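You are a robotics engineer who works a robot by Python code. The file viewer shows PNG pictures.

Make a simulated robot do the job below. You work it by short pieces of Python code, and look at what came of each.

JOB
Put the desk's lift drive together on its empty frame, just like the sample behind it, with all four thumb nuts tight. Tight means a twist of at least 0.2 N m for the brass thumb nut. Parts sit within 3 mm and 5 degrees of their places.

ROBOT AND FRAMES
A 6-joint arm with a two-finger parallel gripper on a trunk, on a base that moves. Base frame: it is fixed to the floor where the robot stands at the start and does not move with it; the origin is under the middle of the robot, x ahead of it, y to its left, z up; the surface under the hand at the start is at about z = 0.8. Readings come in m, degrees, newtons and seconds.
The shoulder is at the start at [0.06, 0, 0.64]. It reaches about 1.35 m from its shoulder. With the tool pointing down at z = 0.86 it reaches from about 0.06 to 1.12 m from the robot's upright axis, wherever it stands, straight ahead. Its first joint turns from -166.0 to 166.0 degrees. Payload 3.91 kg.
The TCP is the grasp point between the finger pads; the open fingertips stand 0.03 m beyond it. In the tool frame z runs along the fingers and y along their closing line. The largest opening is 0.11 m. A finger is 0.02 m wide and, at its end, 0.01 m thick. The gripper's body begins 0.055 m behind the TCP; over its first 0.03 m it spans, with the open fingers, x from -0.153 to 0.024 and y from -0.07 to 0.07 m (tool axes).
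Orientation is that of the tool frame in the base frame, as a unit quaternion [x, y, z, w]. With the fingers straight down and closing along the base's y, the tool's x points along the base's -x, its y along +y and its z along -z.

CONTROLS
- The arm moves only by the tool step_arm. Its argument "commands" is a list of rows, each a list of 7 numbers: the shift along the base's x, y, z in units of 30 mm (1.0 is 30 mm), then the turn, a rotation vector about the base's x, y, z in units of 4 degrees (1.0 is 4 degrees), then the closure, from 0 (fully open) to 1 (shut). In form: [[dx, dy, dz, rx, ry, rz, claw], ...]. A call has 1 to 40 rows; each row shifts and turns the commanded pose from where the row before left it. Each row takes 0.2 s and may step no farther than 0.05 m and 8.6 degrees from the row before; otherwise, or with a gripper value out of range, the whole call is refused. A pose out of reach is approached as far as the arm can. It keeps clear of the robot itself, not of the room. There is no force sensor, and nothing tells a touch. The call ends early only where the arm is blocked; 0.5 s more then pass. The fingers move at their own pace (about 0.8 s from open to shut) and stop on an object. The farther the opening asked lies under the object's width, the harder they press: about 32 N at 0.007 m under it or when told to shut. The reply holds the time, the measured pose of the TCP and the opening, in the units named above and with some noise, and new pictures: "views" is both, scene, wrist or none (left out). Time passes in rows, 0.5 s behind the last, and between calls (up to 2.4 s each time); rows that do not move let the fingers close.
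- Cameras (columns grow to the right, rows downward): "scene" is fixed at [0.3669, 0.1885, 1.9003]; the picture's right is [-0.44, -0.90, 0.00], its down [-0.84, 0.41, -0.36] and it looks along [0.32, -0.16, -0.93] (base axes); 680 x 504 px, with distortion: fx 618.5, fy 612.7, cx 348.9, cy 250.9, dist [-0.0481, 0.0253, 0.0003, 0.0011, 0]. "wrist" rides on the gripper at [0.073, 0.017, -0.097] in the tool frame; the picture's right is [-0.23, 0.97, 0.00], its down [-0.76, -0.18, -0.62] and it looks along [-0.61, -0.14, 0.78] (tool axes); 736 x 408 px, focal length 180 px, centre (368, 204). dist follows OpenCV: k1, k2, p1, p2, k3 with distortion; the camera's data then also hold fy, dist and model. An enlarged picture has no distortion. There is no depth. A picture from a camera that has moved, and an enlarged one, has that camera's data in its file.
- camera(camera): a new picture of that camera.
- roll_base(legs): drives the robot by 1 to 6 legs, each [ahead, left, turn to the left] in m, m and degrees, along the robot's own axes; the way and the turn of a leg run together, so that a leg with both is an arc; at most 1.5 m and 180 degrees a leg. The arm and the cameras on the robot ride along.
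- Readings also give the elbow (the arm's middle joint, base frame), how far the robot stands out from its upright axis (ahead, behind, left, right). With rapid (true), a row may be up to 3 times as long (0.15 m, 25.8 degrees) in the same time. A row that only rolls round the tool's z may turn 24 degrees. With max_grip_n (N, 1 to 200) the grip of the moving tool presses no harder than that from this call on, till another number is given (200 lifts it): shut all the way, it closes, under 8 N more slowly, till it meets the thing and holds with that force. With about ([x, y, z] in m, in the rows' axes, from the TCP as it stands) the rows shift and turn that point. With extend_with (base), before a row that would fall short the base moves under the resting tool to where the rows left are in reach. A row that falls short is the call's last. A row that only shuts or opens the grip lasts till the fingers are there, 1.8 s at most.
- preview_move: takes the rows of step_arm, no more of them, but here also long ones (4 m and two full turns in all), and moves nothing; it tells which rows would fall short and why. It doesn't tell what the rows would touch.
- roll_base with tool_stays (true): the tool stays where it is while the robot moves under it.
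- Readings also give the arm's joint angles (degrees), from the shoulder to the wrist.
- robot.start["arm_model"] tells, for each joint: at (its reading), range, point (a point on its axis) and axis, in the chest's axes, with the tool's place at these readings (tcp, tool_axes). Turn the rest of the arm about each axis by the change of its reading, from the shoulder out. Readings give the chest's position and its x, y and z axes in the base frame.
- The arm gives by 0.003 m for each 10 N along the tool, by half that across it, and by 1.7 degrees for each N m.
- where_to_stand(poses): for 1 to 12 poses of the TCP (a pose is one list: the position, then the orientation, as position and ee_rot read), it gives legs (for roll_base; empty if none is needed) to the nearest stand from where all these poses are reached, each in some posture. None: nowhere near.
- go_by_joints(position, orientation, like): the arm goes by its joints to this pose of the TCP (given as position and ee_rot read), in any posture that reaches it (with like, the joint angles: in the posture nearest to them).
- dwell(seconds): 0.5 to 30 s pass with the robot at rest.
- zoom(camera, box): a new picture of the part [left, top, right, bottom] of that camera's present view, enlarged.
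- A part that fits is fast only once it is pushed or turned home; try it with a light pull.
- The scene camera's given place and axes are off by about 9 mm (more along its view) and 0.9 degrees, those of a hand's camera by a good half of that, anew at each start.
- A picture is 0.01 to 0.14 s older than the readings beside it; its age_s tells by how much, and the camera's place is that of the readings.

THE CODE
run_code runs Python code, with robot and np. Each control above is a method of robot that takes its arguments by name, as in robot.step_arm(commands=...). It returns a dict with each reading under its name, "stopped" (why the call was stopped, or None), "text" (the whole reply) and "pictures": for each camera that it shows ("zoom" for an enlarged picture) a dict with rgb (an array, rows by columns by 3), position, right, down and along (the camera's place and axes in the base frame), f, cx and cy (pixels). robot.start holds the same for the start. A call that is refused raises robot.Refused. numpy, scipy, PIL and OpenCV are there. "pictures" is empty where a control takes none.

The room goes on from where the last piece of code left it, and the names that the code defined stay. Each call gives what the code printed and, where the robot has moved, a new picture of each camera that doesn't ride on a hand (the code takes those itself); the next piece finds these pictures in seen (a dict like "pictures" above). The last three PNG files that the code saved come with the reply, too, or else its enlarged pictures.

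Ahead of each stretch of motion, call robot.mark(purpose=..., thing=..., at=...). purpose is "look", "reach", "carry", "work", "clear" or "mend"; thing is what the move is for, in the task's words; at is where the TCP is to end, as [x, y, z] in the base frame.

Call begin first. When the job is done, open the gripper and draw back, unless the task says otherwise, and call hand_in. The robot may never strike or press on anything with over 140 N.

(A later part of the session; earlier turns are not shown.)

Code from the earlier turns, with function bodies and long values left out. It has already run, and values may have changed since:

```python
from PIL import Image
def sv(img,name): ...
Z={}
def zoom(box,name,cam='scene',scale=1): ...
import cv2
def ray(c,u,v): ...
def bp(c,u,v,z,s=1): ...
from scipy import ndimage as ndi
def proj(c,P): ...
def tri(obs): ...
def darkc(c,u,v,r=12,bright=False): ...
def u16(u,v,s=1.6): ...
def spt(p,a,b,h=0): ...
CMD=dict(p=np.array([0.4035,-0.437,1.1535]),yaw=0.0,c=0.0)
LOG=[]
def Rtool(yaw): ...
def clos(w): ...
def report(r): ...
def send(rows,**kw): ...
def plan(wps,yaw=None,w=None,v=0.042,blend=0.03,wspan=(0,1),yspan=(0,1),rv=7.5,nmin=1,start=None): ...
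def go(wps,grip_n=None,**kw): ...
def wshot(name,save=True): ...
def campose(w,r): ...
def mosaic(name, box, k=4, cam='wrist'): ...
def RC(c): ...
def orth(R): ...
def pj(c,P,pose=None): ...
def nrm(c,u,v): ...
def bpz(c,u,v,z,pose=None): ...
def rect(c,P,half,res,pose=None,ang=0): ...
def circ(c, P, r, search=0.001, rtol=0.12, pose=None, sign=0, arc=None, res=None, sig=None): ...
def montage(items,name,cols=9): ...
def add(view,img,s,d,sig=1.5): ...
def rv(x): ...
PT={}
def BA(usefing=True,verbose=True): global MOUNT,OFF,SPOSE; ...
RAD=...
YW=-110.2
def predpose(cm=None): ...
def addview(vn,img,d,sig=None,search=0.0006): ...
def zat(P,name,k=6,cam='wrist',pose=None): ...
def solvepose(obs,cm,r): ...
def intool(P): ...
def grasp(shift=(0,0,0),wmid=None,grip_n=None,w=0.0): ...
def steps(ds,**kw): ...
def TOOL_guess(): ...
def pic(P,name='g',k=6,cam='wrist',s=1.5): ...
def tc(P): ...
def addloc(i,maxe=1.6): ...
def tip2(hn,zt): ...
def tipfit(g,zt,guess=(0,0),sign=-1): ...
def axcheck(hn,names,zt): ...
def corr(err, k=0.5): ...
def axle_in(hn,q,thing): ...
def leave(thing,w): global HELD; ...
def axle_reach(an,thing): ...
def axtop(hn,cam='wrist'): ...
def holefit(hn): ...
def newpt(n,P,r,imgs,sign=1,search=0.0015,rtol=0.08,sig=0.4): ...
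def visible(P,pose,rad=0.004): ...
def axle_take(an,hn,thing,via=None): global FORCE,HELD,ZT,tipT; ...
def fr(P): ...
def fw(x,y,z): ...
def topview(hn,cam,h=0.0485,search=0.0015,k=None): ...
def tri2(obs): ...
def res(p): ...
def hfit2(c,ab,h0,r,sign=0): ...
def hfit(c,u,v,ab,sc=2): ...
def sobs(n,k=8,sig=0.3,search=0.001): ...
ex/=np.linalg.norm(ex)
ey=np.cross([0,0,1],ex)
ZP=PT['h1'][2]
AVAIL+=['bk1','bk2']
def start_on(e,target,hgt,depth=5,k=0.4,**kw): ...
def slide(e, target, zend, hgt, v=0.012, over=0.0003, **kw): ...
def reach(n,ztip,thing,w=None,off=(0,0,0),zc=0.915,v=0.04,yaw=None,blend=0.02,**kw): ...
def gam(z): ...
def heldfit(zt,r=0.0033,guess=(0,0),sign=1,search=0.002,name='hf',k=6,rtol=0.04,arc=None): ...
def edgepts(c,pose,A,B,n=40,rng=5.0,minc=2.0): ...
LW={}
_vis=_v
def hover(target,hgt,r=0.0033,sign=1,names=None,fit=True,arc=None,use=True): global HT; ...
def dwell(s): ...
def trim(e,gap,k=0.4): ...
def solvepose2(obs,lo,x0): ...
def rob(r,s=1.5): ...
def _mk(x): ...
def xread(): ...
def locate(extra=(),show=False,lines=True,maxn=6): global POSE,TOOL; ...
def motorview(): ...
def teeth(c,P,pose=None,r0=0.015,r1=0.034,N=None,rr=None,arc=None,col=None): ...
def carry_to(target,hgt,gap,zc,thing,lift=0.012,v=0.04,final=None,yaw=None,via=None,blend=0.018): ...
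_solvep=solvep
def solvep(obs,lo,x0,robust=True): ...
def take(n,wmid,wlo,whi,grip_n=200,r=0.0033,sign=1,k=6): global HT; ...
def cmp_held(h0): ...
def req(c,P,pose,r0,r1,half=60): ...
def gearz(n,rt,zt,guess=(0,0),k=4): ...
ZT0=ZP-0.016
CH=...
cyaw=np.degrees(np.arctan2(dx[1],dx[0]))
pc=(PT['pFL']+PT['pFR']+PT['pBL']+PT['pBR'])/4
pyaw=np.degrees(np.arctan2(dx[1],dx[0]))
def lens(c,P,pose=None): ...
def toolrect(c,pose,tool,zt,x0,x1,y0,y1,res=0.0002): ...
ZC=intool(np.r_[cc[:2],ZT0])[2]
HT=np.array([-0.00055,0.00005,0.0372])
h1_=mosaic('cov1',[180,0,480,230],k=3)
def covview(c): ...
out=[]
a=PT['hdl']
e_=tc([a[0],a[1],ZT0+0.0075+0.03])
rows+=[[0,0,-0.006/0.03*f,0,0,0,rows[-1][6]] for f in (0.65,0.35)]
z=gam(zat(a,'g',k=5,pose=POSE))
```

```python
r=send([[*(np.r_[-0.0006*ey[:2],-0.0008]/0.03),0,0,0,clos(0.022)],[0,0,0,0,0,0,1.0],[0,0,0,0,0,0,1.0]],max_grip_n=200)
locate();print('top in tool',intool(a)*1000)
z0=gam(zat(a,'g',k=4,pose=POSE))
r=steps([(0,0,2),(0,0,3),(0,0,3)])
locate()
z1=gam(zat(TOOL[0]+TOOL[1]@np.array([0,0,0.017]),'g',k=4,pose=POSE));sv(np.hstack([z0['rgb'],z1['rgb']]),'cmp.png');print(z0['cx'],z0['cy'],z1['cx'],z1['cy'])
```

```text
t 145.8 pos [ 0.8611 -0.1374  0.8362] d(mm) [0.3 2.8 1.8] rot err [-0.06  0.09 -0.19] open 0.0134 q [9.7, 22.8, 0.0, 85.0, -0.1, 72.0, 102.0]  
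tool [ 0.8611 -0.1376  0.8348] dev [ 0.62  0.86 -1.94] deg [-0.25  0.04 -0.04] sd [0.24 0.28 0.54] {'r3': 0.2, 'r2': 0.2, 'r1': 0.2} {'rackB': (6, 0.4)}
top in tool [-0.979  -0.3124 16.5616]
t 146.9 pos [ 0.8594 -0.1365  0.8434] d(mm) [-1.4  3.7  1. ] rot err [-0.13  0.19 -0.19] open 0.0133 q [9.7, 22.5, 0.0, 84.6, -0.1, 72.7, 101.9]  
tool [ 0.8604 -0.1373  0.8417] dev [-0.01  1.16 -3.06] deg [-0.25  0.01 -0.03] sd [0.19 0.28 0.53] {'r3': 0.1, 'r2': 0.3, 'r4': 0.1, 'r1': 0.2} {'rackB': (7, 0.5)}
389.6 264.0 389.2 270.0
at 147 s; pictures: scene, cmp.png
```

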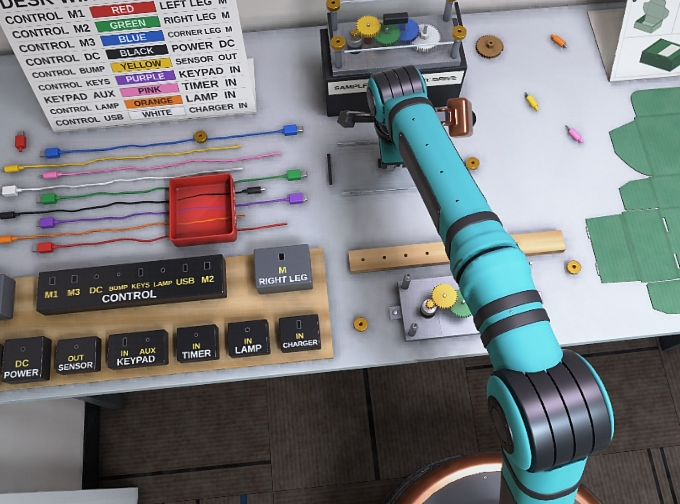

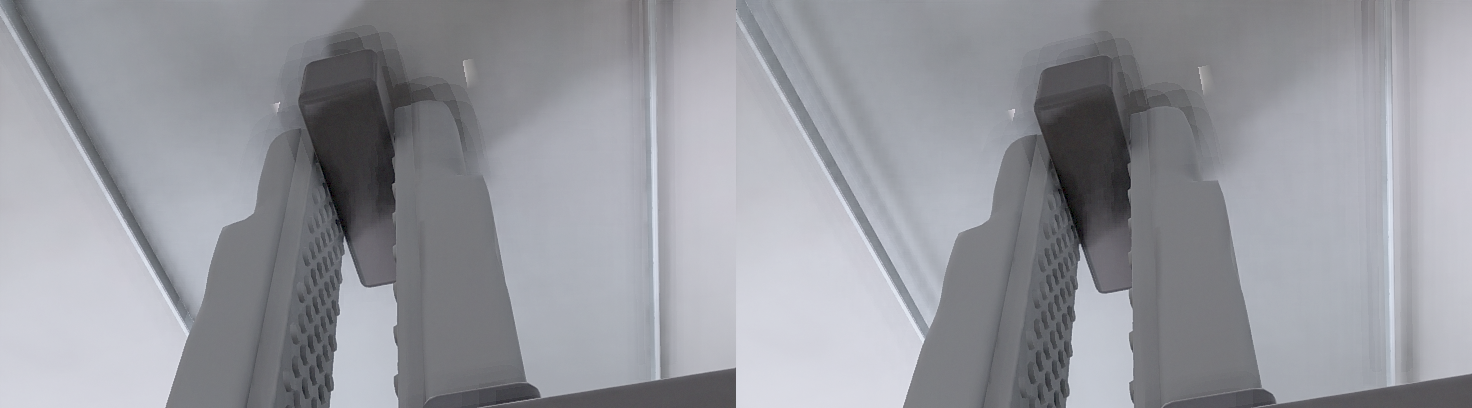

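```python
def fixedzoom(name,box=(270,100,454,202)):
    z=gam(robot.zoom(camera='wrist',box=list(box))['pictures']['zoom']);Z[name]=z;return z
za=fixedzoom('za');dwell(1.0);zb=fixedzoom('zb')
def shift(za,zb,box):
    x0,y0,x1,y1=box;A=cv2.cvtColor(za['rgb'],cv2.COLOR_RGB2GRAY).astype(np.float32);B=cv2.cvtColor(zb['rgb'],cv2.COLOR_RGB2GRAY).astype(np.float32)
    R=cv2.matchTemplate(B[y0-8:y1+8,x0-8:x1+8],A[y0:y1,x0:x1],cv2.TM_CCOEFF_NORMED);R=cv2.resize(R,None,fx=10,fy=10,interpolation=cv2.INTER_CUBIC);i=np.unravel_index(R.argmax(),R.shape);return round((i[1]-4.5)/10-8,1),round((i[0]-4.5)/10-8,1),round(float(R.max()),2)
sv(np.hstack([za['rgb'],zb['rgb']]),'cmp.png')
print(shift(za,zb,(290,160,410,250)))
locate()
its=[]
def coverholes(names=('BL','FL'),cam='scene',sign=0):
    o={}
    for n in names:
        T=np.array([0.1075 if n[1]=='L' else -0.1088,0.0441 if n[0]=='B' else -0.0441,ZC]);P=TOOL[0]+TOOL[1]@T
        z=zat(P+(ex*0.006 if cam=='wrist' else 0),'t',k=8 if cam=='scene' else 6,cam=cam,pose=POSE if cam=='wrist' else None)
        im,k=rect(z,P,0.009,0.00005,z['pose'],ang=YW);im=np.clip((im-im.mean((0,1)))*2.5+128,0,255).astype(np.uint8)
        for t_ in np.linspace(0,6.28,40): cv2.circle(im,(int(k+87*np.cos(t_)),int(k+87*np.sin(t_))),1,(255,0,255),-1)
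        its.append((n+cam,im))
ZC=0.01656+0.0198+0.0004
coverholes();coverholes(('FL',),'wrist');montage(its,'mont.png')
```

```text
t 147.9 pos [ 0.8595 -0.1365  0.8434] d(mm) [-1.3  3.7  1. ] rot err [-0.13  0.19 -0.19] open 0.0133 q [9.7, 22.5, 0.0, 84.6, -0.1, 72.7, 101.9]  
(np.float64(0.1), np.float64(-0.0), 1.0)
tool [ 0.8602 -0.1372  0.8419] dev [-0.2   1.23 -2.81] deg [-0.23  0.03 -0.04] sd [0.19 0.28 0.53] {'r3': 0.1, 'r2': 0.1, 'r4': 0.2, 'r1': 0.1} {'rackB': (8, 0.5)}
at 148 s; pictures: scene, cmp.png, mont.png
```

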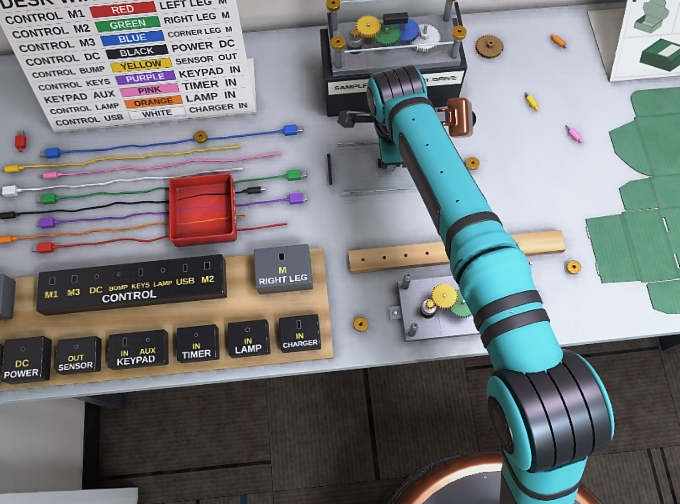

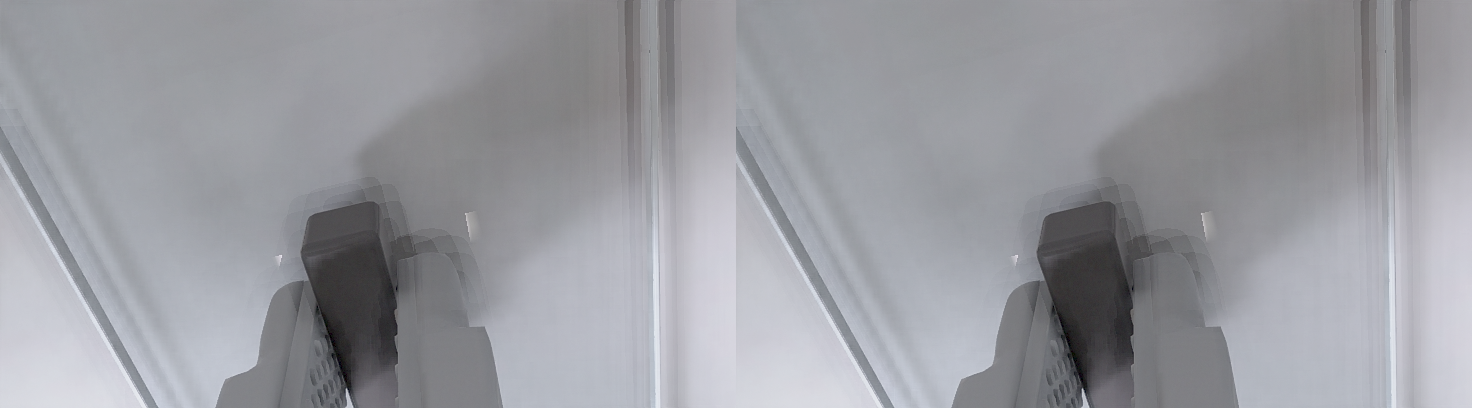

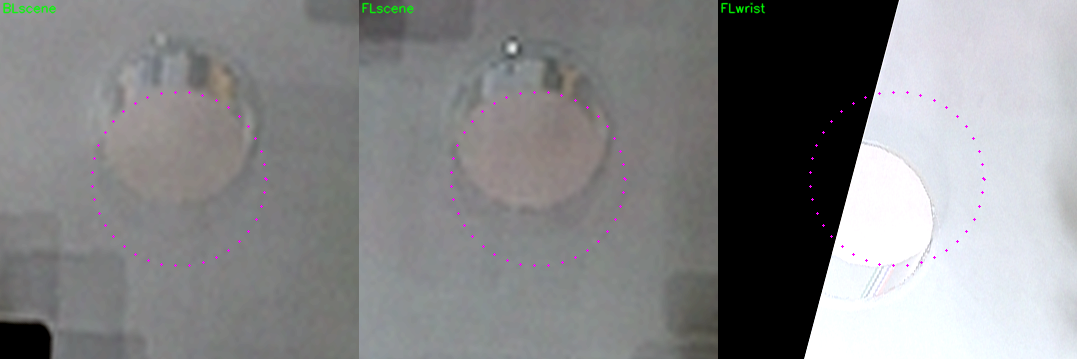

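```python
HT=np.array([-0.0004,0.0,ZC]);HELD=(0.02,0.015,0.037)
e_=tc(pc+[0,0,0.0075]-Rtool(pyaw)@HT);p=CMD['p'].copy();zc=ZP+0.090+ZC-OFF[2]
robot.mark(purpose='carry',thing='cover',at=[float(pc[0]),float(pc[1]),float(ZP+0.052+ZC)])
mid=p+(e_-p)*0.3;mid[2]=zc
r=go([p+[0,0,0.03],mid,[e_[0],e_[1],zc],e_],v=0.026,blend=0.03,yaw=pyaw)
zb=fixedzoom('zb');print(shift(za,zb,(290,160,410,250)))
e=hover(pc,0.0,fit=False)
its=[];coverholes();coverholes(('FL',),'wrist');montage(its,'mont.png')
h1_=mosaic('cov1',[180,0,480,230],k=3);h1_['pose']=POSE;covview(h1_)
pic(fw(20,55,66),'s',k=6,cam='scene',s=1.5)
```

```text
t 151.7 pos [ 0.5412 -0.1308  0.926 ] d(mm) [-0.9  3.2  1.9] rot err [ 0.13 -0.19 -0.02] open 0.0133 q [15.3, -8.7, 0.0, 114.1, 0.1, 74.4, 94.8]  
(np.float64(-4.4), np.float64(8.4), 0.76)
tool [ 0.541  -0.1319  0.9249] dev [-0.78  0.43 -1.53] deg [-0.04 -0.15  0.03] sd [0.2  0.21 0.32] {'pg0': 1.7, 'pg1': 1.1, 'r4': 0.1, 'pg2': 1.3, 'pg3': 1.6, 'nutB': 0.1} {'front': (16, 0.3), 'back': (30, 0.3), 'rackB': (31, 0.2)}
underside - target [-0.0808  0.205   7.5697]
at 152 s; pictures: scene, mont.png, cov1.png, s.png
```

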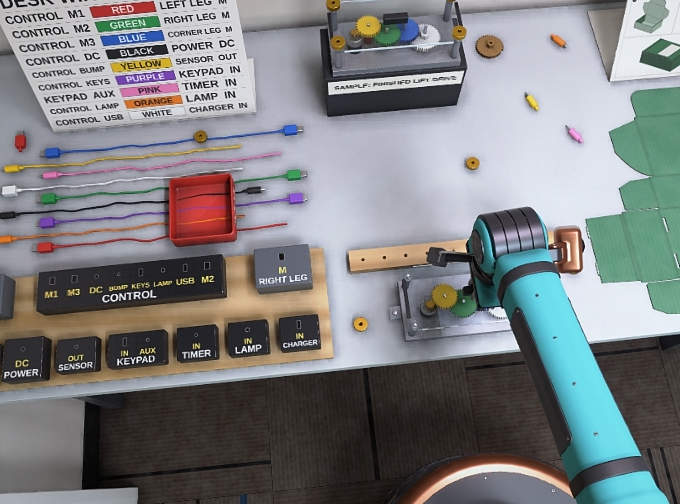

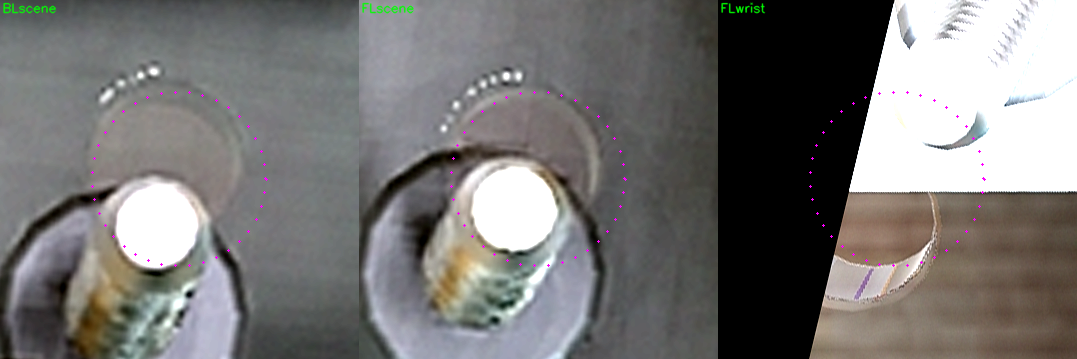

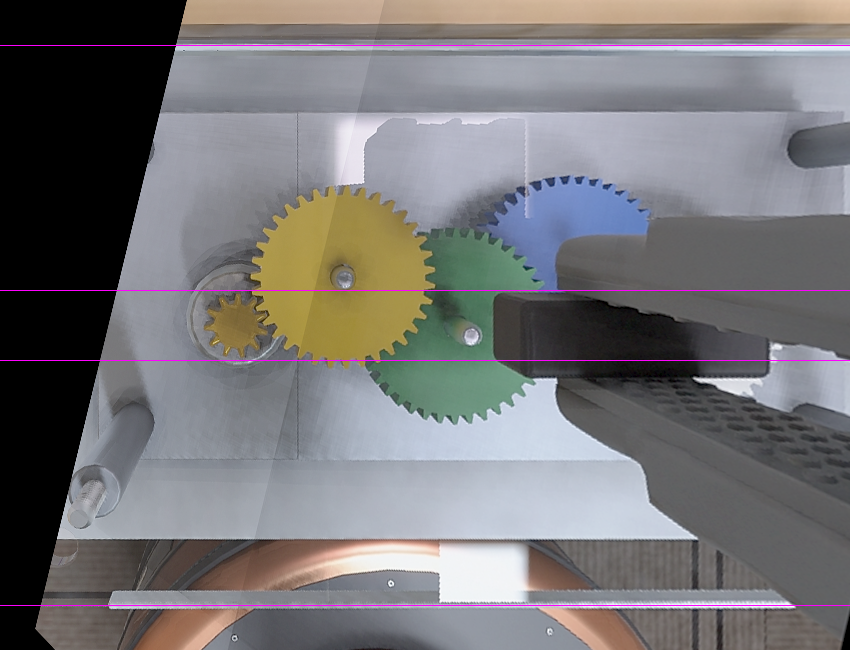

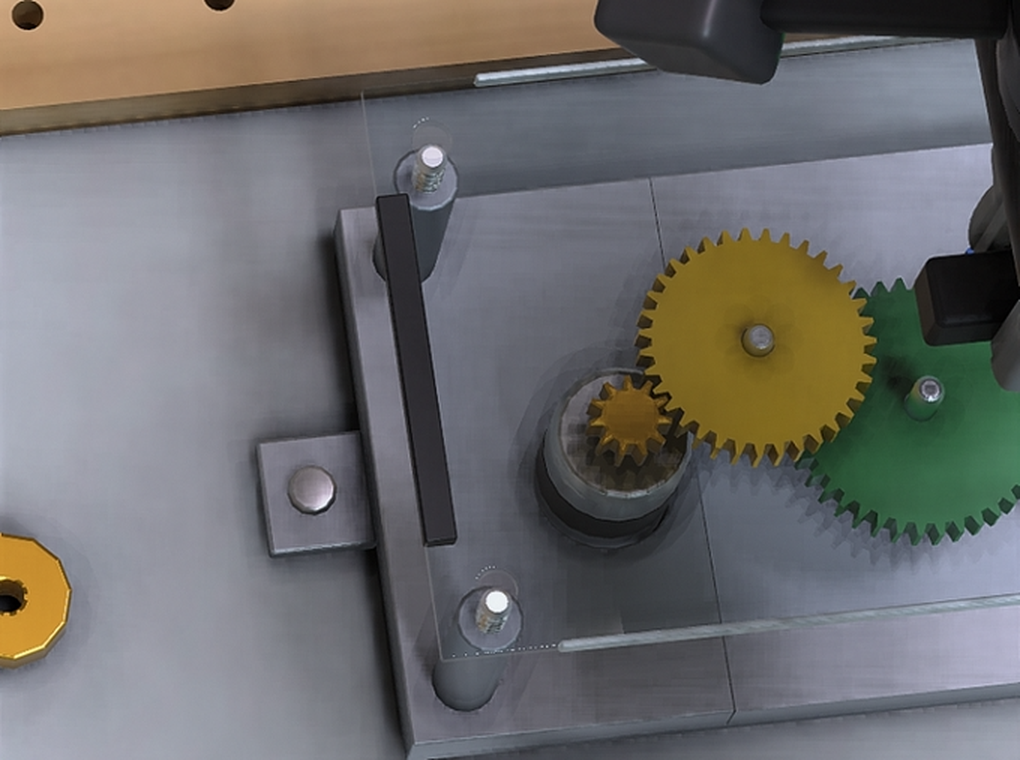

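```python
HT=np.array([0.0003,0.0,ZC]);e[:2]+=0.7*(-ex[:2])
c=corr(e,0.5);D=e[2]+14.2+1.2
ds=[(c[0],c[1],-2),(0,0,-3),(0,0,-3),(0,0,-3.5),(0,0,-4.5),(0,0,-4.5)];ds.append((0,0,-(D+sum(d[2] for d in ds))))
steps(ds)
e=hover(pc,0.0,fit=False)
h1_=mosaic('cov1',[180,0,480,230],k=3);h1_['pose']=POSE;covview(h1_)
pic(fw(20,55,66),'s',k=6,cam='scene',s=1.5)
wshot('v')
```

```text
t 153.3 pos [ 0.5405 -0.1311  0.9028] d(mm) [-1.5  3.7  1.6] rot err [ 0.07 -0.09 -0.02] open 0.0133 q [15.3, -8.3, 0.0, 116.0, 0.0, 72.1, 94.8]  
tool [ 0.5404 -0.1325  0.904 ] dev [-1.25  0.5   0.52] deg [-0.06 -0.25  0.01] sd [0.17 0.16 0.27] {'pg0': 2.0, 'pg1': 1.1, 'r4': 0.1, 'pg2': 1.2, 'pg3': 1.5, 'nutB': 0.1} {'front': (14, 0.1), 'back': (30, 0.3), 'right': (4, 0.4), 'rackB': (27, 0.3)}
underside - target [ -0.3506   0.1727 -13.3485]
at 153 s; pictures: scene, cov1.png, s.png, v.png
```

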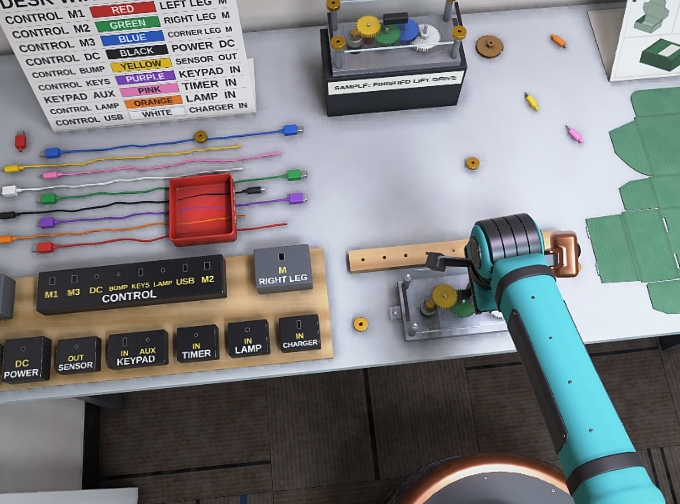

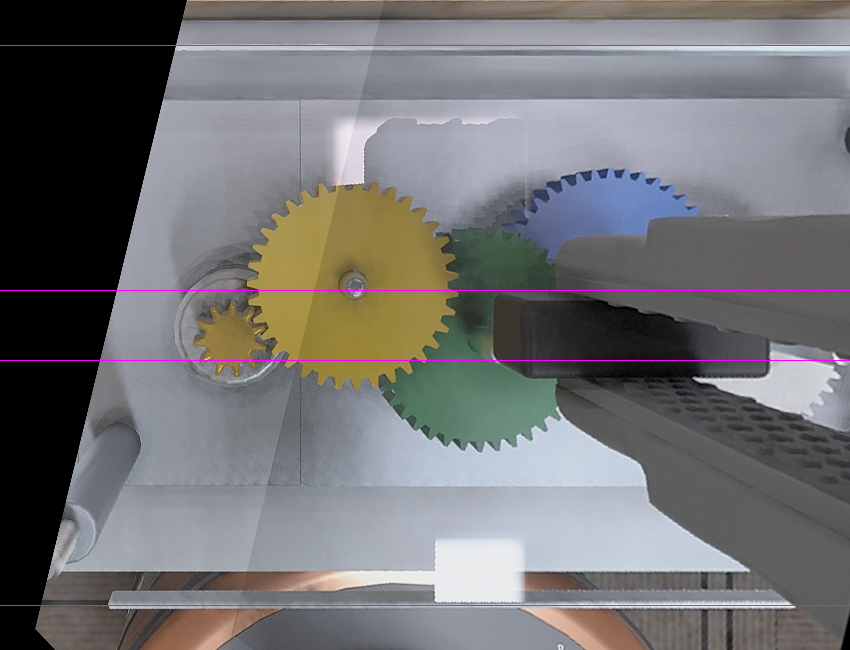

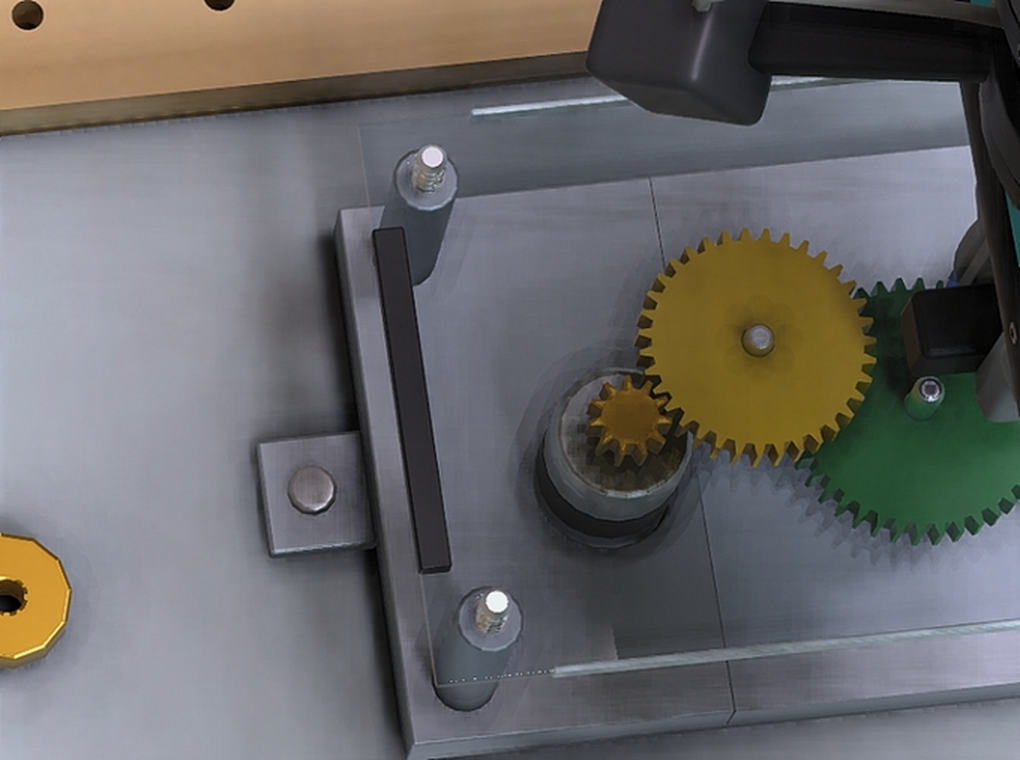

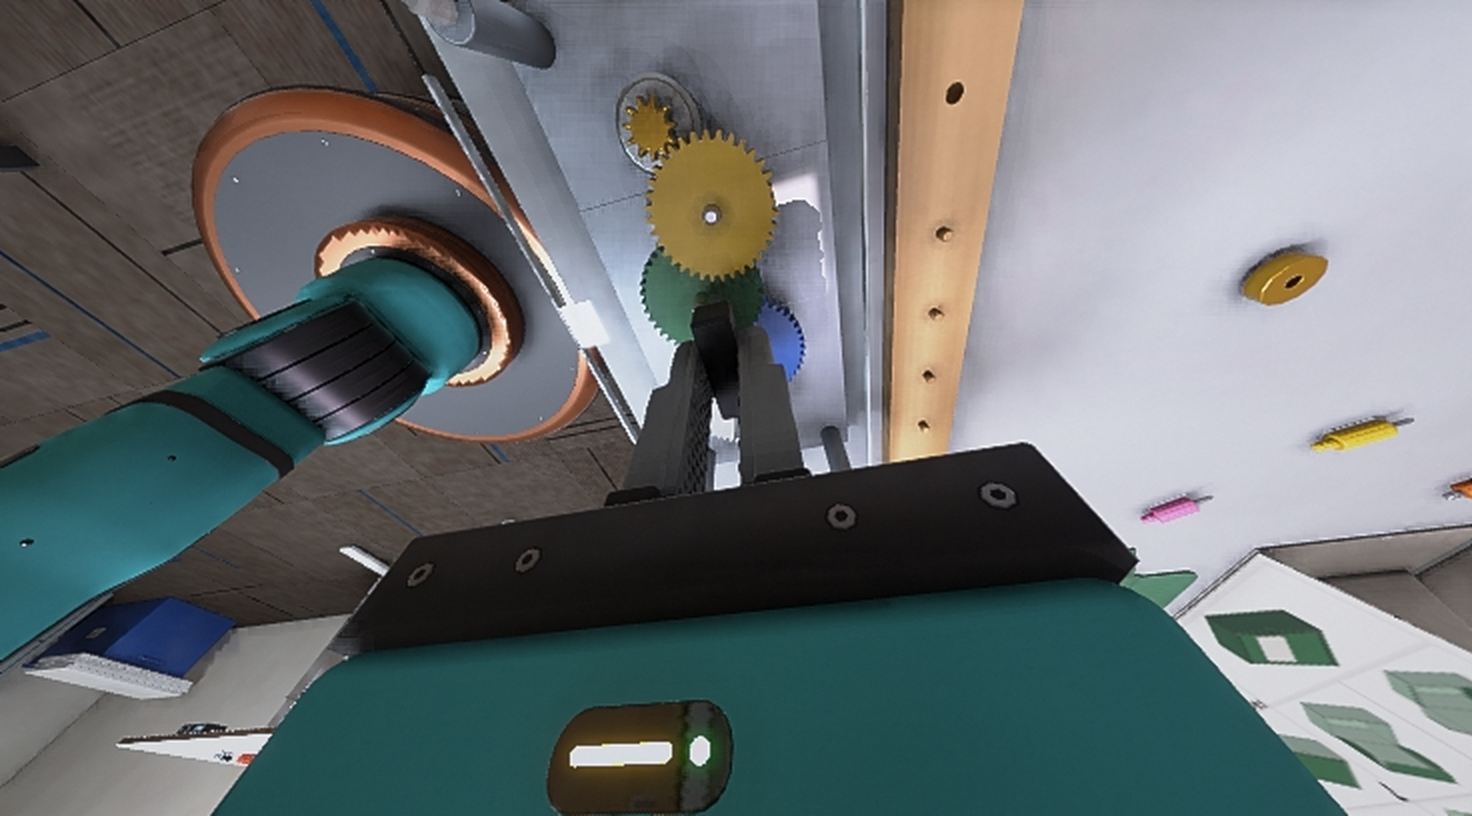

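```python
def poly(c,P,pose=None,R=0.0124,arc=None,res=0.00006,fitc=True,fitR=True):
    # twelve-sided top face: centre, corner radius and the angle of a corner (base axes)
    im,n=rect(c,P,0.016,res,pose);g=ndi.gaussian_filter((255*(im/255.)**0.6),(1.5,1.5,0));gy,gx=np.gradient(g,axis=(0,1))
    tt=np.linspace(0.12,0.88,7)
    def pts(p):
        a=np.radians(p[3]+30*np.arange(13));V=np.stack([np.cos(a),np.sin(a)],1)*p[2]
        X=(V[:-1,None]*(1-tt[:,None])+V[1:,None]*tt[:,None]).reshape(-1,2);m=np.repeat(a[:-1]+np.radians(15),len(tt))
        if arc is not None:
            k=((np.degrees(np.arctan2(X[:,1],X[:,0]))-arc[0])%360)<arc[1]-arc[0];X=X[k];m=m[k]
        return n+p[0]+X[:,0],n-p[1]-X[:,1],np.cos(m),-np.sin(m)
    def sc(p):
        x,y,cs,sn=pts(p)
        d=np.stack([ndi.map_coordinates(gx[...,k],[y,x],order=1)*cs+ndi.map_coordinates(gy[...,k],[y,x],order=1)*sn for k in range(3)],1)
        return -np.mean(np.sqrt(np.linalg.norm(d,axis=1)+1e-3))
    from scipy.optimize import minimize
    R0_=R/res;cand=sorted([(0,0,r_,a) for a in np.arange(0,30,1.5) for r_ in (R0_+np.arange(-8,9,2) if fitR else [R0_])],key=sc)[:3]
    f=lambda p:sc(p)+(0 if fitc else 1e-1*(p[0]**2+p[1]**2))+(0 if fitR else 1e-1*(p[2]-R0_)**2)
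    o=min([minimize(f,b,method='Nelder-Mead',options=dict(xatol=.05,fatol=1e-5,initial_simplex=np.array(b)+np.r_[np.zeros((1,4)),np.eye(4)*1.5])) for b in cand],key=lambda o:o.fun)
    p=o.x;x,y,_,_=pts(p);vis=(255*(im/255.)**0.7).astype(np.uint8)
    for a,b in zip(x,y): cv2.circle(vis,(int(round(a)),int(round(b))),2,(255,0,255),-1)
    return dict(P=P+np.array([p[0]*res,p[1]*res,0]),R=p[2]*res,ang=p[3]%30,vis=cv2.resize(vis,(360,360),interpolation=cv2.INTER_AREA))
its=[];NA={}
for n in ['nutA','nutB','nutC','nutD']:
    z={'nutC':Z['r1']}.get(n) if False else zat(PT[n],'sn_'+n,k=8,cam='scene')
    if n=='nutC': z=Z['mid']
    q=poly(z,PT[n]);NA[n]=q['ang'];print(n,(q['P']-PT[n])*1000,q['R'],q['ang']);its.append((n,q['vis']))
montage(its,'mont.png')
# the strips' height: from the pictures of the cover on the table
for n,a_,b_,img in [('strip L back top',(50,330),(1863,151),'m2'),('strip L front top',(66,524),(1700,45),'m2')]:
    pass
out=[]
for img in ['cover','m1','m2']:
    im,k=rect(Z[img],CH['FL']+ey*0.012+[0,0,0.002],0.022,0.0001,ang=YW);cv2.drawMarker(im,(k,k),(255,0,255));out.append((255*(im/255.)**0.6).astype(np.uint8))
sv(np.hstack(out),'hd.png')
print(fr(Z['m2']['pose'][0]),fr(Z['m1']['pose'][0]),fr(SPOSE[0]),fr(CH['FL']))
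```

```text
nutA [0.0218 0.1562 0.    ] 0.013045565049265115 25.794605501096278
nutB [-0.0619 -0.0378  0.    ] 0.012937869957261254 18.780907827936304
nutC [-0.0212  0.0454  0.    ] 0.013043719276283805 27.78861401041621
nutD [-0.0567  0.3064  0.    ] 0.012808562887172532 9.930468175523163
[ 10.9403  86.4014 265.4202] [231.4226  -1.0975 330.0385] [-123.6013 -221.534  1081.6398] [-93.3388 315.393  -13.9825]
at 153 s; pictures: mont.png, hd.png
```

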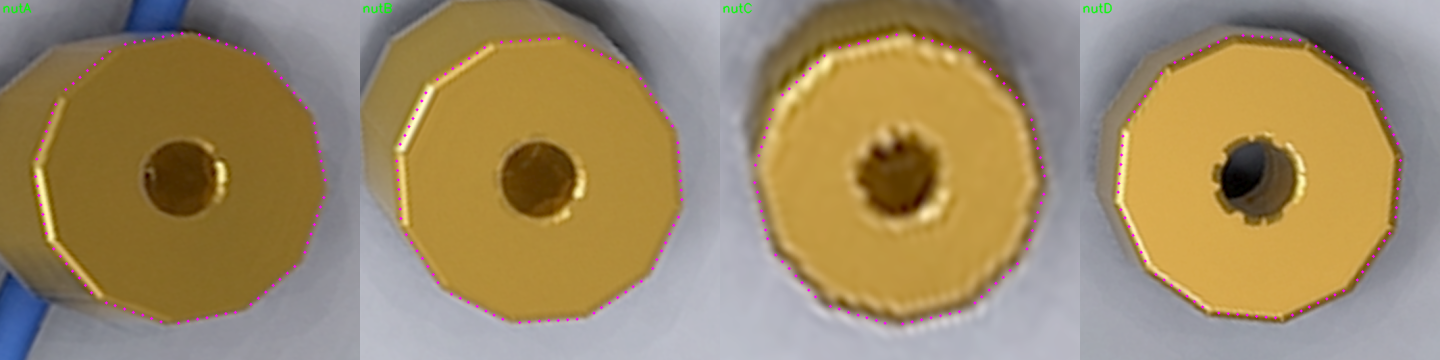

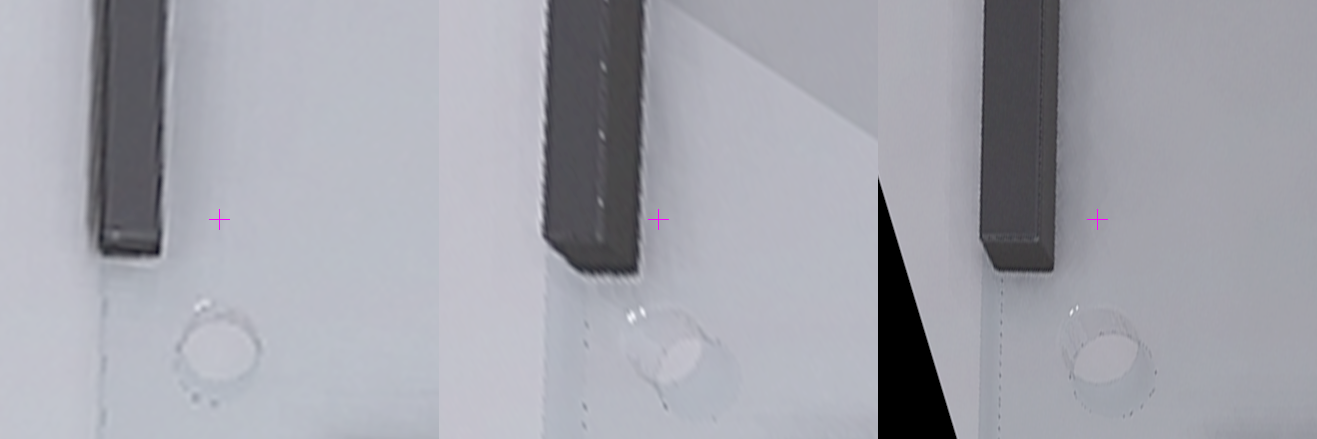

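```python
def go2(wps,rapid=True,**kw):
    rows=plan(wps,**kw);return send(rows,rapid=rapid)
leave('cover',0.030)
AVAIL.remove('nutD');a=PT['nutD'];p=CMD['p'].copy();BIAS=np.array([-0.0005,0.0002,-0.0012])
robot.mark(purpose='reach',thing='first thumb nut',at=[float(a[0]),float(a[1]),float(a[2]+0.022)])
e_=tc(a+[0,0,0.022+0.022])
rows=plan([p+[0,0,0.034],[e_[0],e_[1],p[2]+0.034],e_],yaw=144.9,w=0.038,rv=18,v=0.03,yspan=(0.08,0.85),wspan=(0.2,0.7),blend=0.025)
print(len(rows),robot.preview_move(commands=[[float(x) for x in q] for q in rows])['text'])
send(rows,rapid=True)
locate(['nutD'],show=True);print(intool(a)*1000)
wshot('v')
pic(fw(120,55,55),'s',k=4,cam='scene',s=1.5)
```

```text
t 153.8 pos [ 0.5413 -0.1331  0.9033] d(mm) [-0.7  1.7  2.1] rot err [ 0.    0.   -0.02] open 0.0304 q [15.3, -8.1, 0.0, 116.0, -0.1, 72.0, 94.8]  
21 every row is in reach
t 158.4 pos [0.5922 0.0605 0.8551] d(mm) [-1.4  4.6  0.6] rot err [ 0.11 -0.03 -0.07] open 0.0373 q [-6.4, -3.3, 0.0, 116.4, 0.0, 66.8, -138.4]  
tool [0.5925 0.0593 0.8548] dev [-0.69  1.66 -2.06] deg [-0.07  0.04 -0.03] sd [0.32 0.43 0.94] {'nutD': 0.1} {'front': (5, 0.7)}
[ 0.9839  1.0203 43.1369]
at 158 s; pictures: scene, mont.png, v.png, s.png
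```

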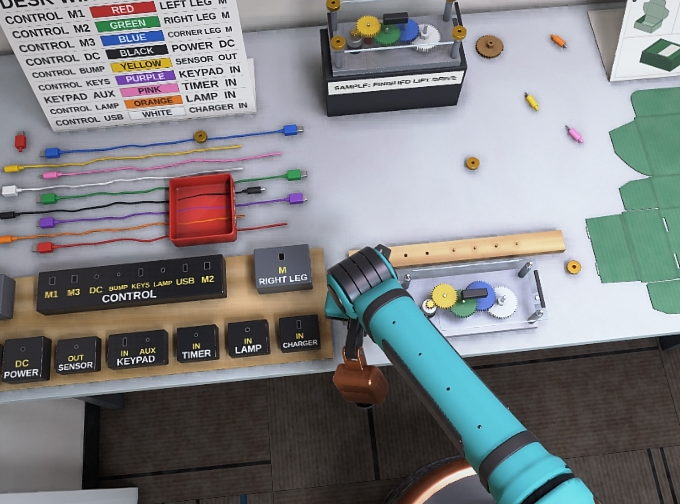

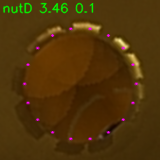

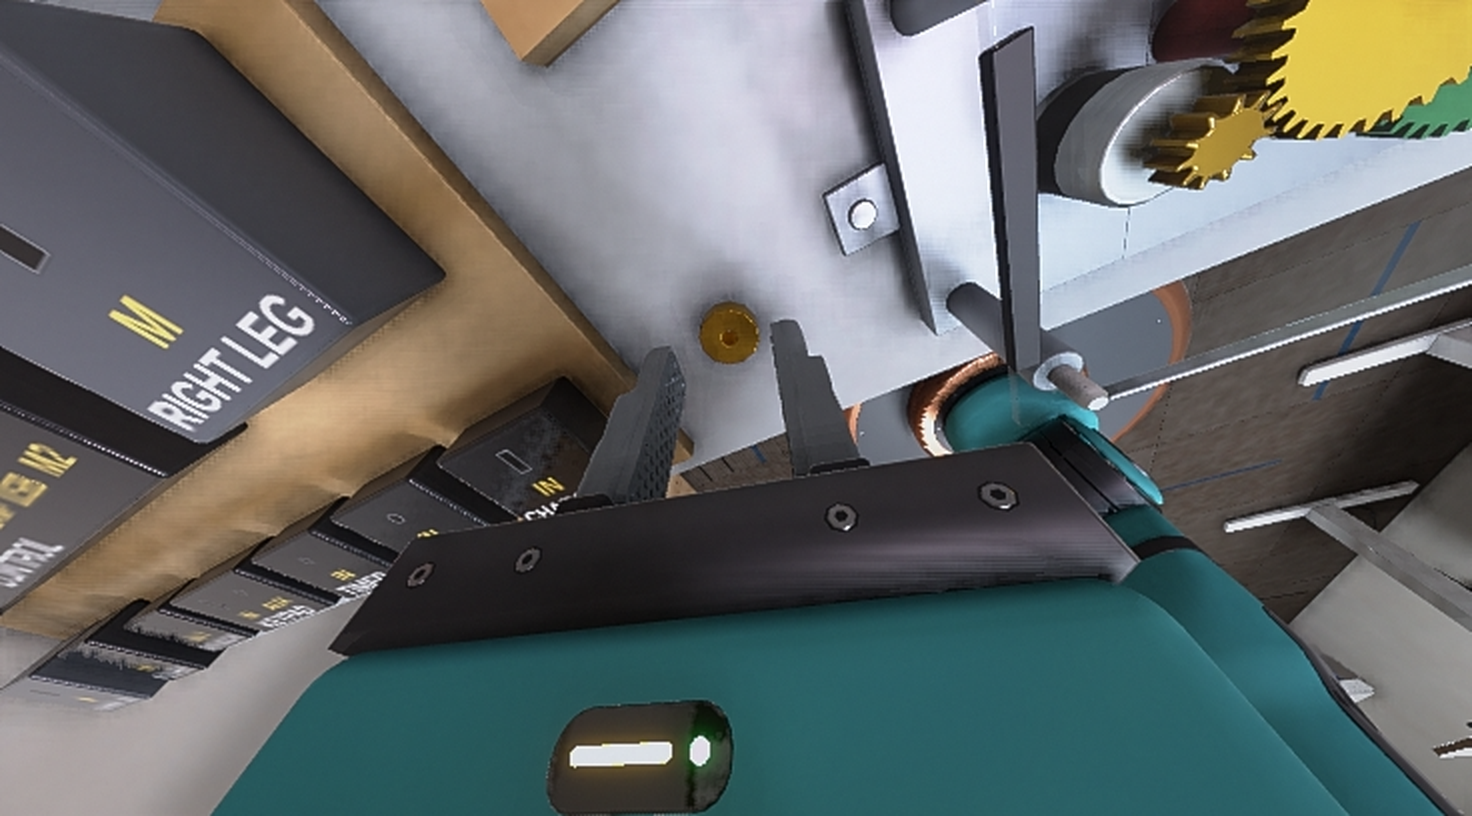

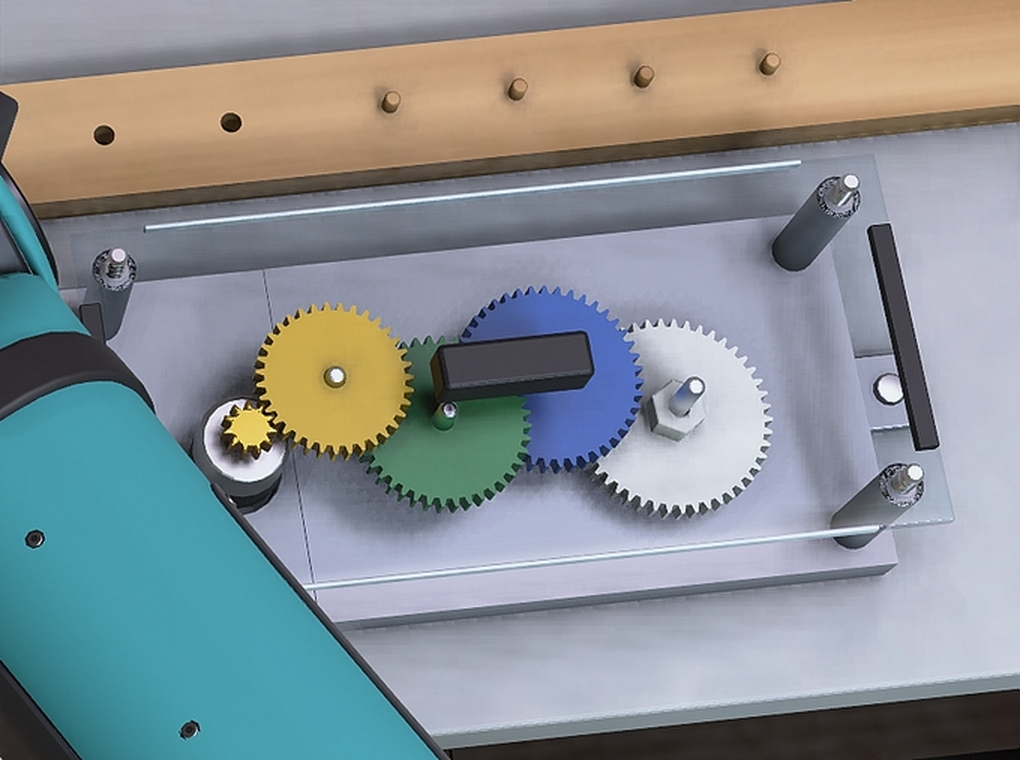

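```python
its=[]
for n,obs_ in dict(bL=[('fl',u16(590,426)),('m2',(630,101)),('m3',(196,381))],bR=[('f2',u16(1144,571,2)),('m1',(143,422)),('fing2',(527,398))]).items():
    P,e_=tri2([(Z[i],uv) for i,uv in obs_]);print(n,fr(P),e_)
    for it in range(2):
        qs=[(Z[i],circ(Z[i],P,0.0042,search=0.0006,rtol=0.15)) for i,uv in obs_];P,e_=tri2([(c,q['uv']) for c,q in qs])
    print(n,fr(P),e_,[round(q['r']*1000,2) for c,q in qs]);its+=[(n,q['vis']) for c,q in qs];PT[n]=P
montage(its,'mont.png')
_v=_vis;_vis=lambda *a:True
for k,(A,B) in dict(seam=((62.5,2,0),(62.5,109,0)),frontL=((2,0,0),(60,0,0)),backL=((2,111.2,0),(60,111.2,0)),left=((0,2,0),(0,109,0))).items():
    o=[]
    for img in ['m2','m1','m3','fl','f1','r2']:
        c=Z[img];E=edgepts(c,c['pose'],fw(*A),fw(*B),rng=5)
        if len(E)>4:
            Q=np.array([fr(bpz(c,*e[1],e[0][2])) for e in E]);ax=0 if k in('left','seam') else 1
            o.append(f"{img} {np.median(Q[:,ax]):.2f} ({np.median(np.abs(Q[:,ax]-np.median(Q[:,ax]))):.2f},{len(E)})")
    print(k,o)
_vis=_v
```

```text
bL [-12.5422  55.7396  -9.4484] [np.float64(0.19), np.float64(0.06), np.float64(0.17)]
bL [-12.4723  55.558   -8.1602] [np.float64(0.17), np.float64(0.3), np.float64(0.14)] [np.float64(4.15), np.float64(4.55), np.float64(4.15)]
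bR [252.0458  55.8322  -8.7783] [np.float64(0.2), np.float64(0.17), np.float64(0.12)]
bR [252.0404  55.7274  -8.1352] [np.float64(0.07), np.float64(0.06), np.float64(0.02)] [np.float64(4.15), np.float64(4.15), np.float64(4.51)]
seam ['m2 63.85 (0.04,40)', 'm1 63.92 (0.02,20)', 'm3 63.87 (0.03,40)', 'fl 63.83 (0.03,40)', 'f1 63.78 (0.03,40)', 'r2 63.85 (0.01,9)']
frontL ['m2 0.08 (0.06,38)', 'm3 -0.30 (0.03,30)', 'fl -0.17 (0.03,40)', 'f1 -0.23 (0.03,40)']
backL ['m2 111.26 (0.02,40)', 'm1 111.15 (0.03,40)', 'm3 111.34 (0.02,40)', 'fl 111.23 (0.04,37)', 'f1 111.21 (0.05,37)', 'r2 111.13 (0.03,35)']
left ['m2 -0.44 (0.03,40)', 'm1 -0.14 (0.00,6)', 'm3 -0.03 (0.06,37)', 'fl -0.05 (0.04,40)', 'f1 -0.06 (0.02,40)', 'r2 -0.09 (0.04,6)']
at 158 s; pictures: mont.png
```

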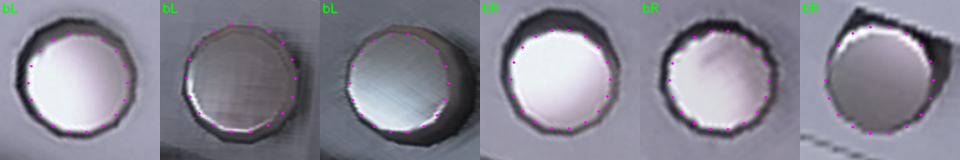

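```python
LW.update(seam=(fw(63.85,2,0),fw(63.85,109,0)),frontL=(fw(2,-0.2,0),fw(60,-0.2,0)),backL=(fw(2,111.22,0),fw(60,111.22,0)),left=(fw(-0.07,2,0),fw(-0.07,109,0)))
RAD['bL']=RAD['bR']=0.0042;AVAIL+=['bL','bR','pFL','pFR','pBL','pBR']
WEAK=dict(pg0=2.5,pg1=2.5,pg2=2.5,pg3=2.5,bL=3,bR=3,pFL=1.2,pFR=1.2,pBL=1.2,pBR=1.2)
def solvep(obs,lo,x0,robust=True):
    o2=[]
    for c,P,uv,sg in obs:
        for n,w_ in WEAK.items():
            if P is PT[n]: sg=max(sg,w_)
        o2.append((c,P,uv,sg))
    return _solvep(o2,lo,x0,robust)
locate(['nutD'],show=False);T=intool(a);print(T*1000)
d=TOOL[1]@np.array([T[0],T[1],0])*0.75;d[2]=-(T[2]-0.022)-0.0006
go([CMD['p']+d],v=0.011)
locate(['nutD'],show=True);T=intool(a);print(T*1000)
pic(a,k=6,s=1.3)
```

```text
tool [0.5923 0.0594 0.8544] dev [-0.92  1.82 -2.37] deg [-0.09  0.05 -0.04] sd [0.16 0.17 0.25] {'nutD': 0.1, 'bL': 2.0} {'front': (5, 0.2), 'seam': (5, 0.2), 'frontL': (9, 1.4), 'left': (15, 0.3)}
[ 1.2697  1.006  42.8314]
t 159.1 pos [0.5929 0.0587 0.8323] d(mm) [-1.   4.  -0.8] rot err [ 0.11 -0.03 -0.07] open 0.0373 q [-6.3, -2.5, 0.0, 118.0, 0.0, 64.4, -138.5]  
tool [0.5927 0.0585 0.8337] dev [-0.84  2.06 -1.72] deg [-0.02 -0.02 -0.04] sd [0.12 0.14 0.23] {'nutD': 0.1, 'bL': 2.1} {'seam': (4, 0.9), 'left': (15, 0.5)}
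[ 0.3864  0.5718 22.0497]
at 159 s; pictures: scene, mont.png, g.png
```

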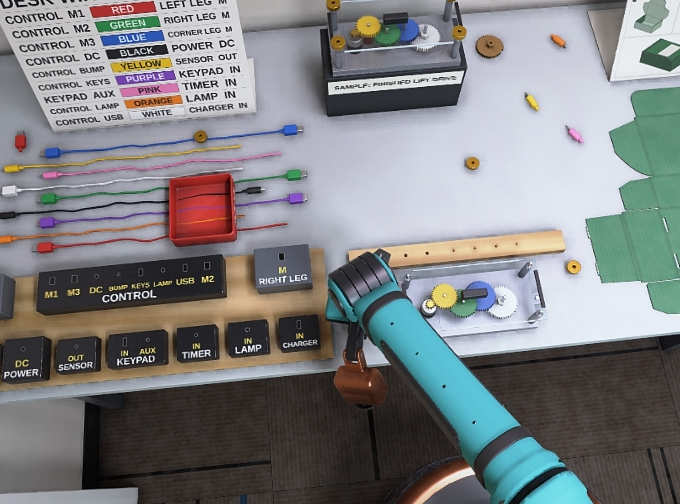

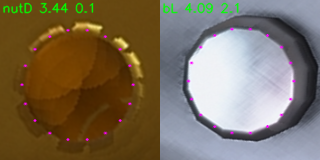

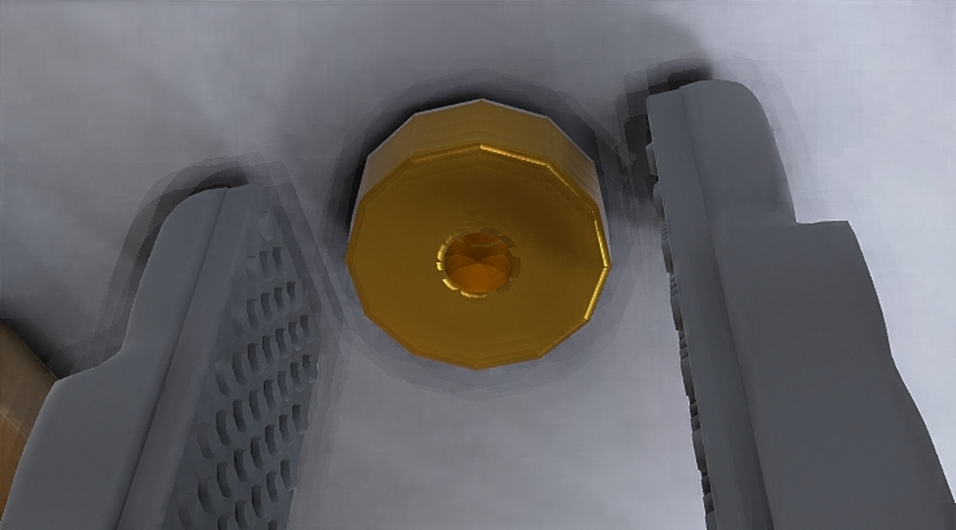

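```python
def nutfit(zt,guess=(0,0),name='nf'):
    P=TOOL[0]+TOOL[1]@np.array([guess[0],guess[1],zt]);z=zat(P,name,pose=POSE,k=6)
    q0=circ(gam(dict(z)),P,0.0034,search=0.0015,rtol=0.08,pose=POSE)
    q=poly(z,q0['P'],POSE,R=0.0129)
    yw=np.degrees(np.arctan2(-TOOL[1][1,0],-TOOL[1][0,0]))
    rel=(q['ang']+15-yw+15)%30-15
    sv(np.hstack([z['rgb'],cv2.resize(q['vis'],(408,408))]),name+'.png')
    T0,T1=intool(q0['P']),intool(q['P'])
    print('nut in tool: hole',(T0*1000).round(2),'rim',(T1*1000).round(2),'R',round(q['R']*1000,2),'flat angle to pads',round(rel,1))
    return (T0+T1)/2,rel
r=grasp(grip_n=20);assert 0.022<r['opening']<0.027
locate(['nutD']);HT,rel=nutfit(intool(a)[2]);HN=0.0132;HELD=(0.013,HT[2],HT[2]+HN)
carry_to(PT['pFL'],HN,0.007,ZP+0.086,'first thumb nut',final=[*PT['pFL'][:2],ZP+0.0692+HT[2]],yaw=162,lift=0.005,v=0.03,blend=0.022)
locate(show=True);t,rel=nutfit(HT[2],HT[:2])
e=(TOOL[0]+TOOL[1]@(t+[0,0,HN])-PT['pFL'])*1000;print('underside - stud tip',e)
wshot('v')
```

```text
t 160.3 pos [0.5934 0.0579 0.8337] d(mm) [-0.5  3.2  0.6] rot err [ 0.03  0.11 -0.07] open 0.0239 q [-6.2, -2.5, 0.0, 118.0, 0.0, 64.6, -138.6]  
tool [0.5922 0.0582 0.8326] dev [-1.38  1.78 -2.76] deg [ 0.02  0.03 -0.  ] sd [0.12 0.14 0.22] {'nutD': 0.1, 'bL': 8.3} {'seam': (5, 0.7), 'frontL': (6, 0.9), 'left': (15, 0.6)}
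nut in tool: hole [ 0.88 -0.48 21.01] rim [ 0.82 -0.55 21.01] R 12.65 flat angle to pads -0.5
t 162.8 pos [ 0.5361 -0.0128  0.9215] d(mm) [-0.6  5.1  0.8] rot err [-0.1   0.13 -0.19] open 0.0239 q [1.7, -10.7, 0.0, 116.3, 0.0, 74.5, -163.5]  
tool [ 0.5381 -0.0138  0.9218] dev [ 1.77  2.39 -1.17] deg [ 0.05  0.04 -0.02] sd [0.2  0.16 0.44] {'pBL': 0.0, 'bL': 3.0, 'pFR': 0.3, 'bR': 6.1} {}
nut in tool: hole [ 1.12 -0.3  21.01] rim [ 1.05 -0.33 21.01] R 12.52 flat angle to pads -1.4
underside - stud tip [2.4111 1.9465 7.0267]
at 163 s; pictures: scene, mont.png, nf.png, v.png
```

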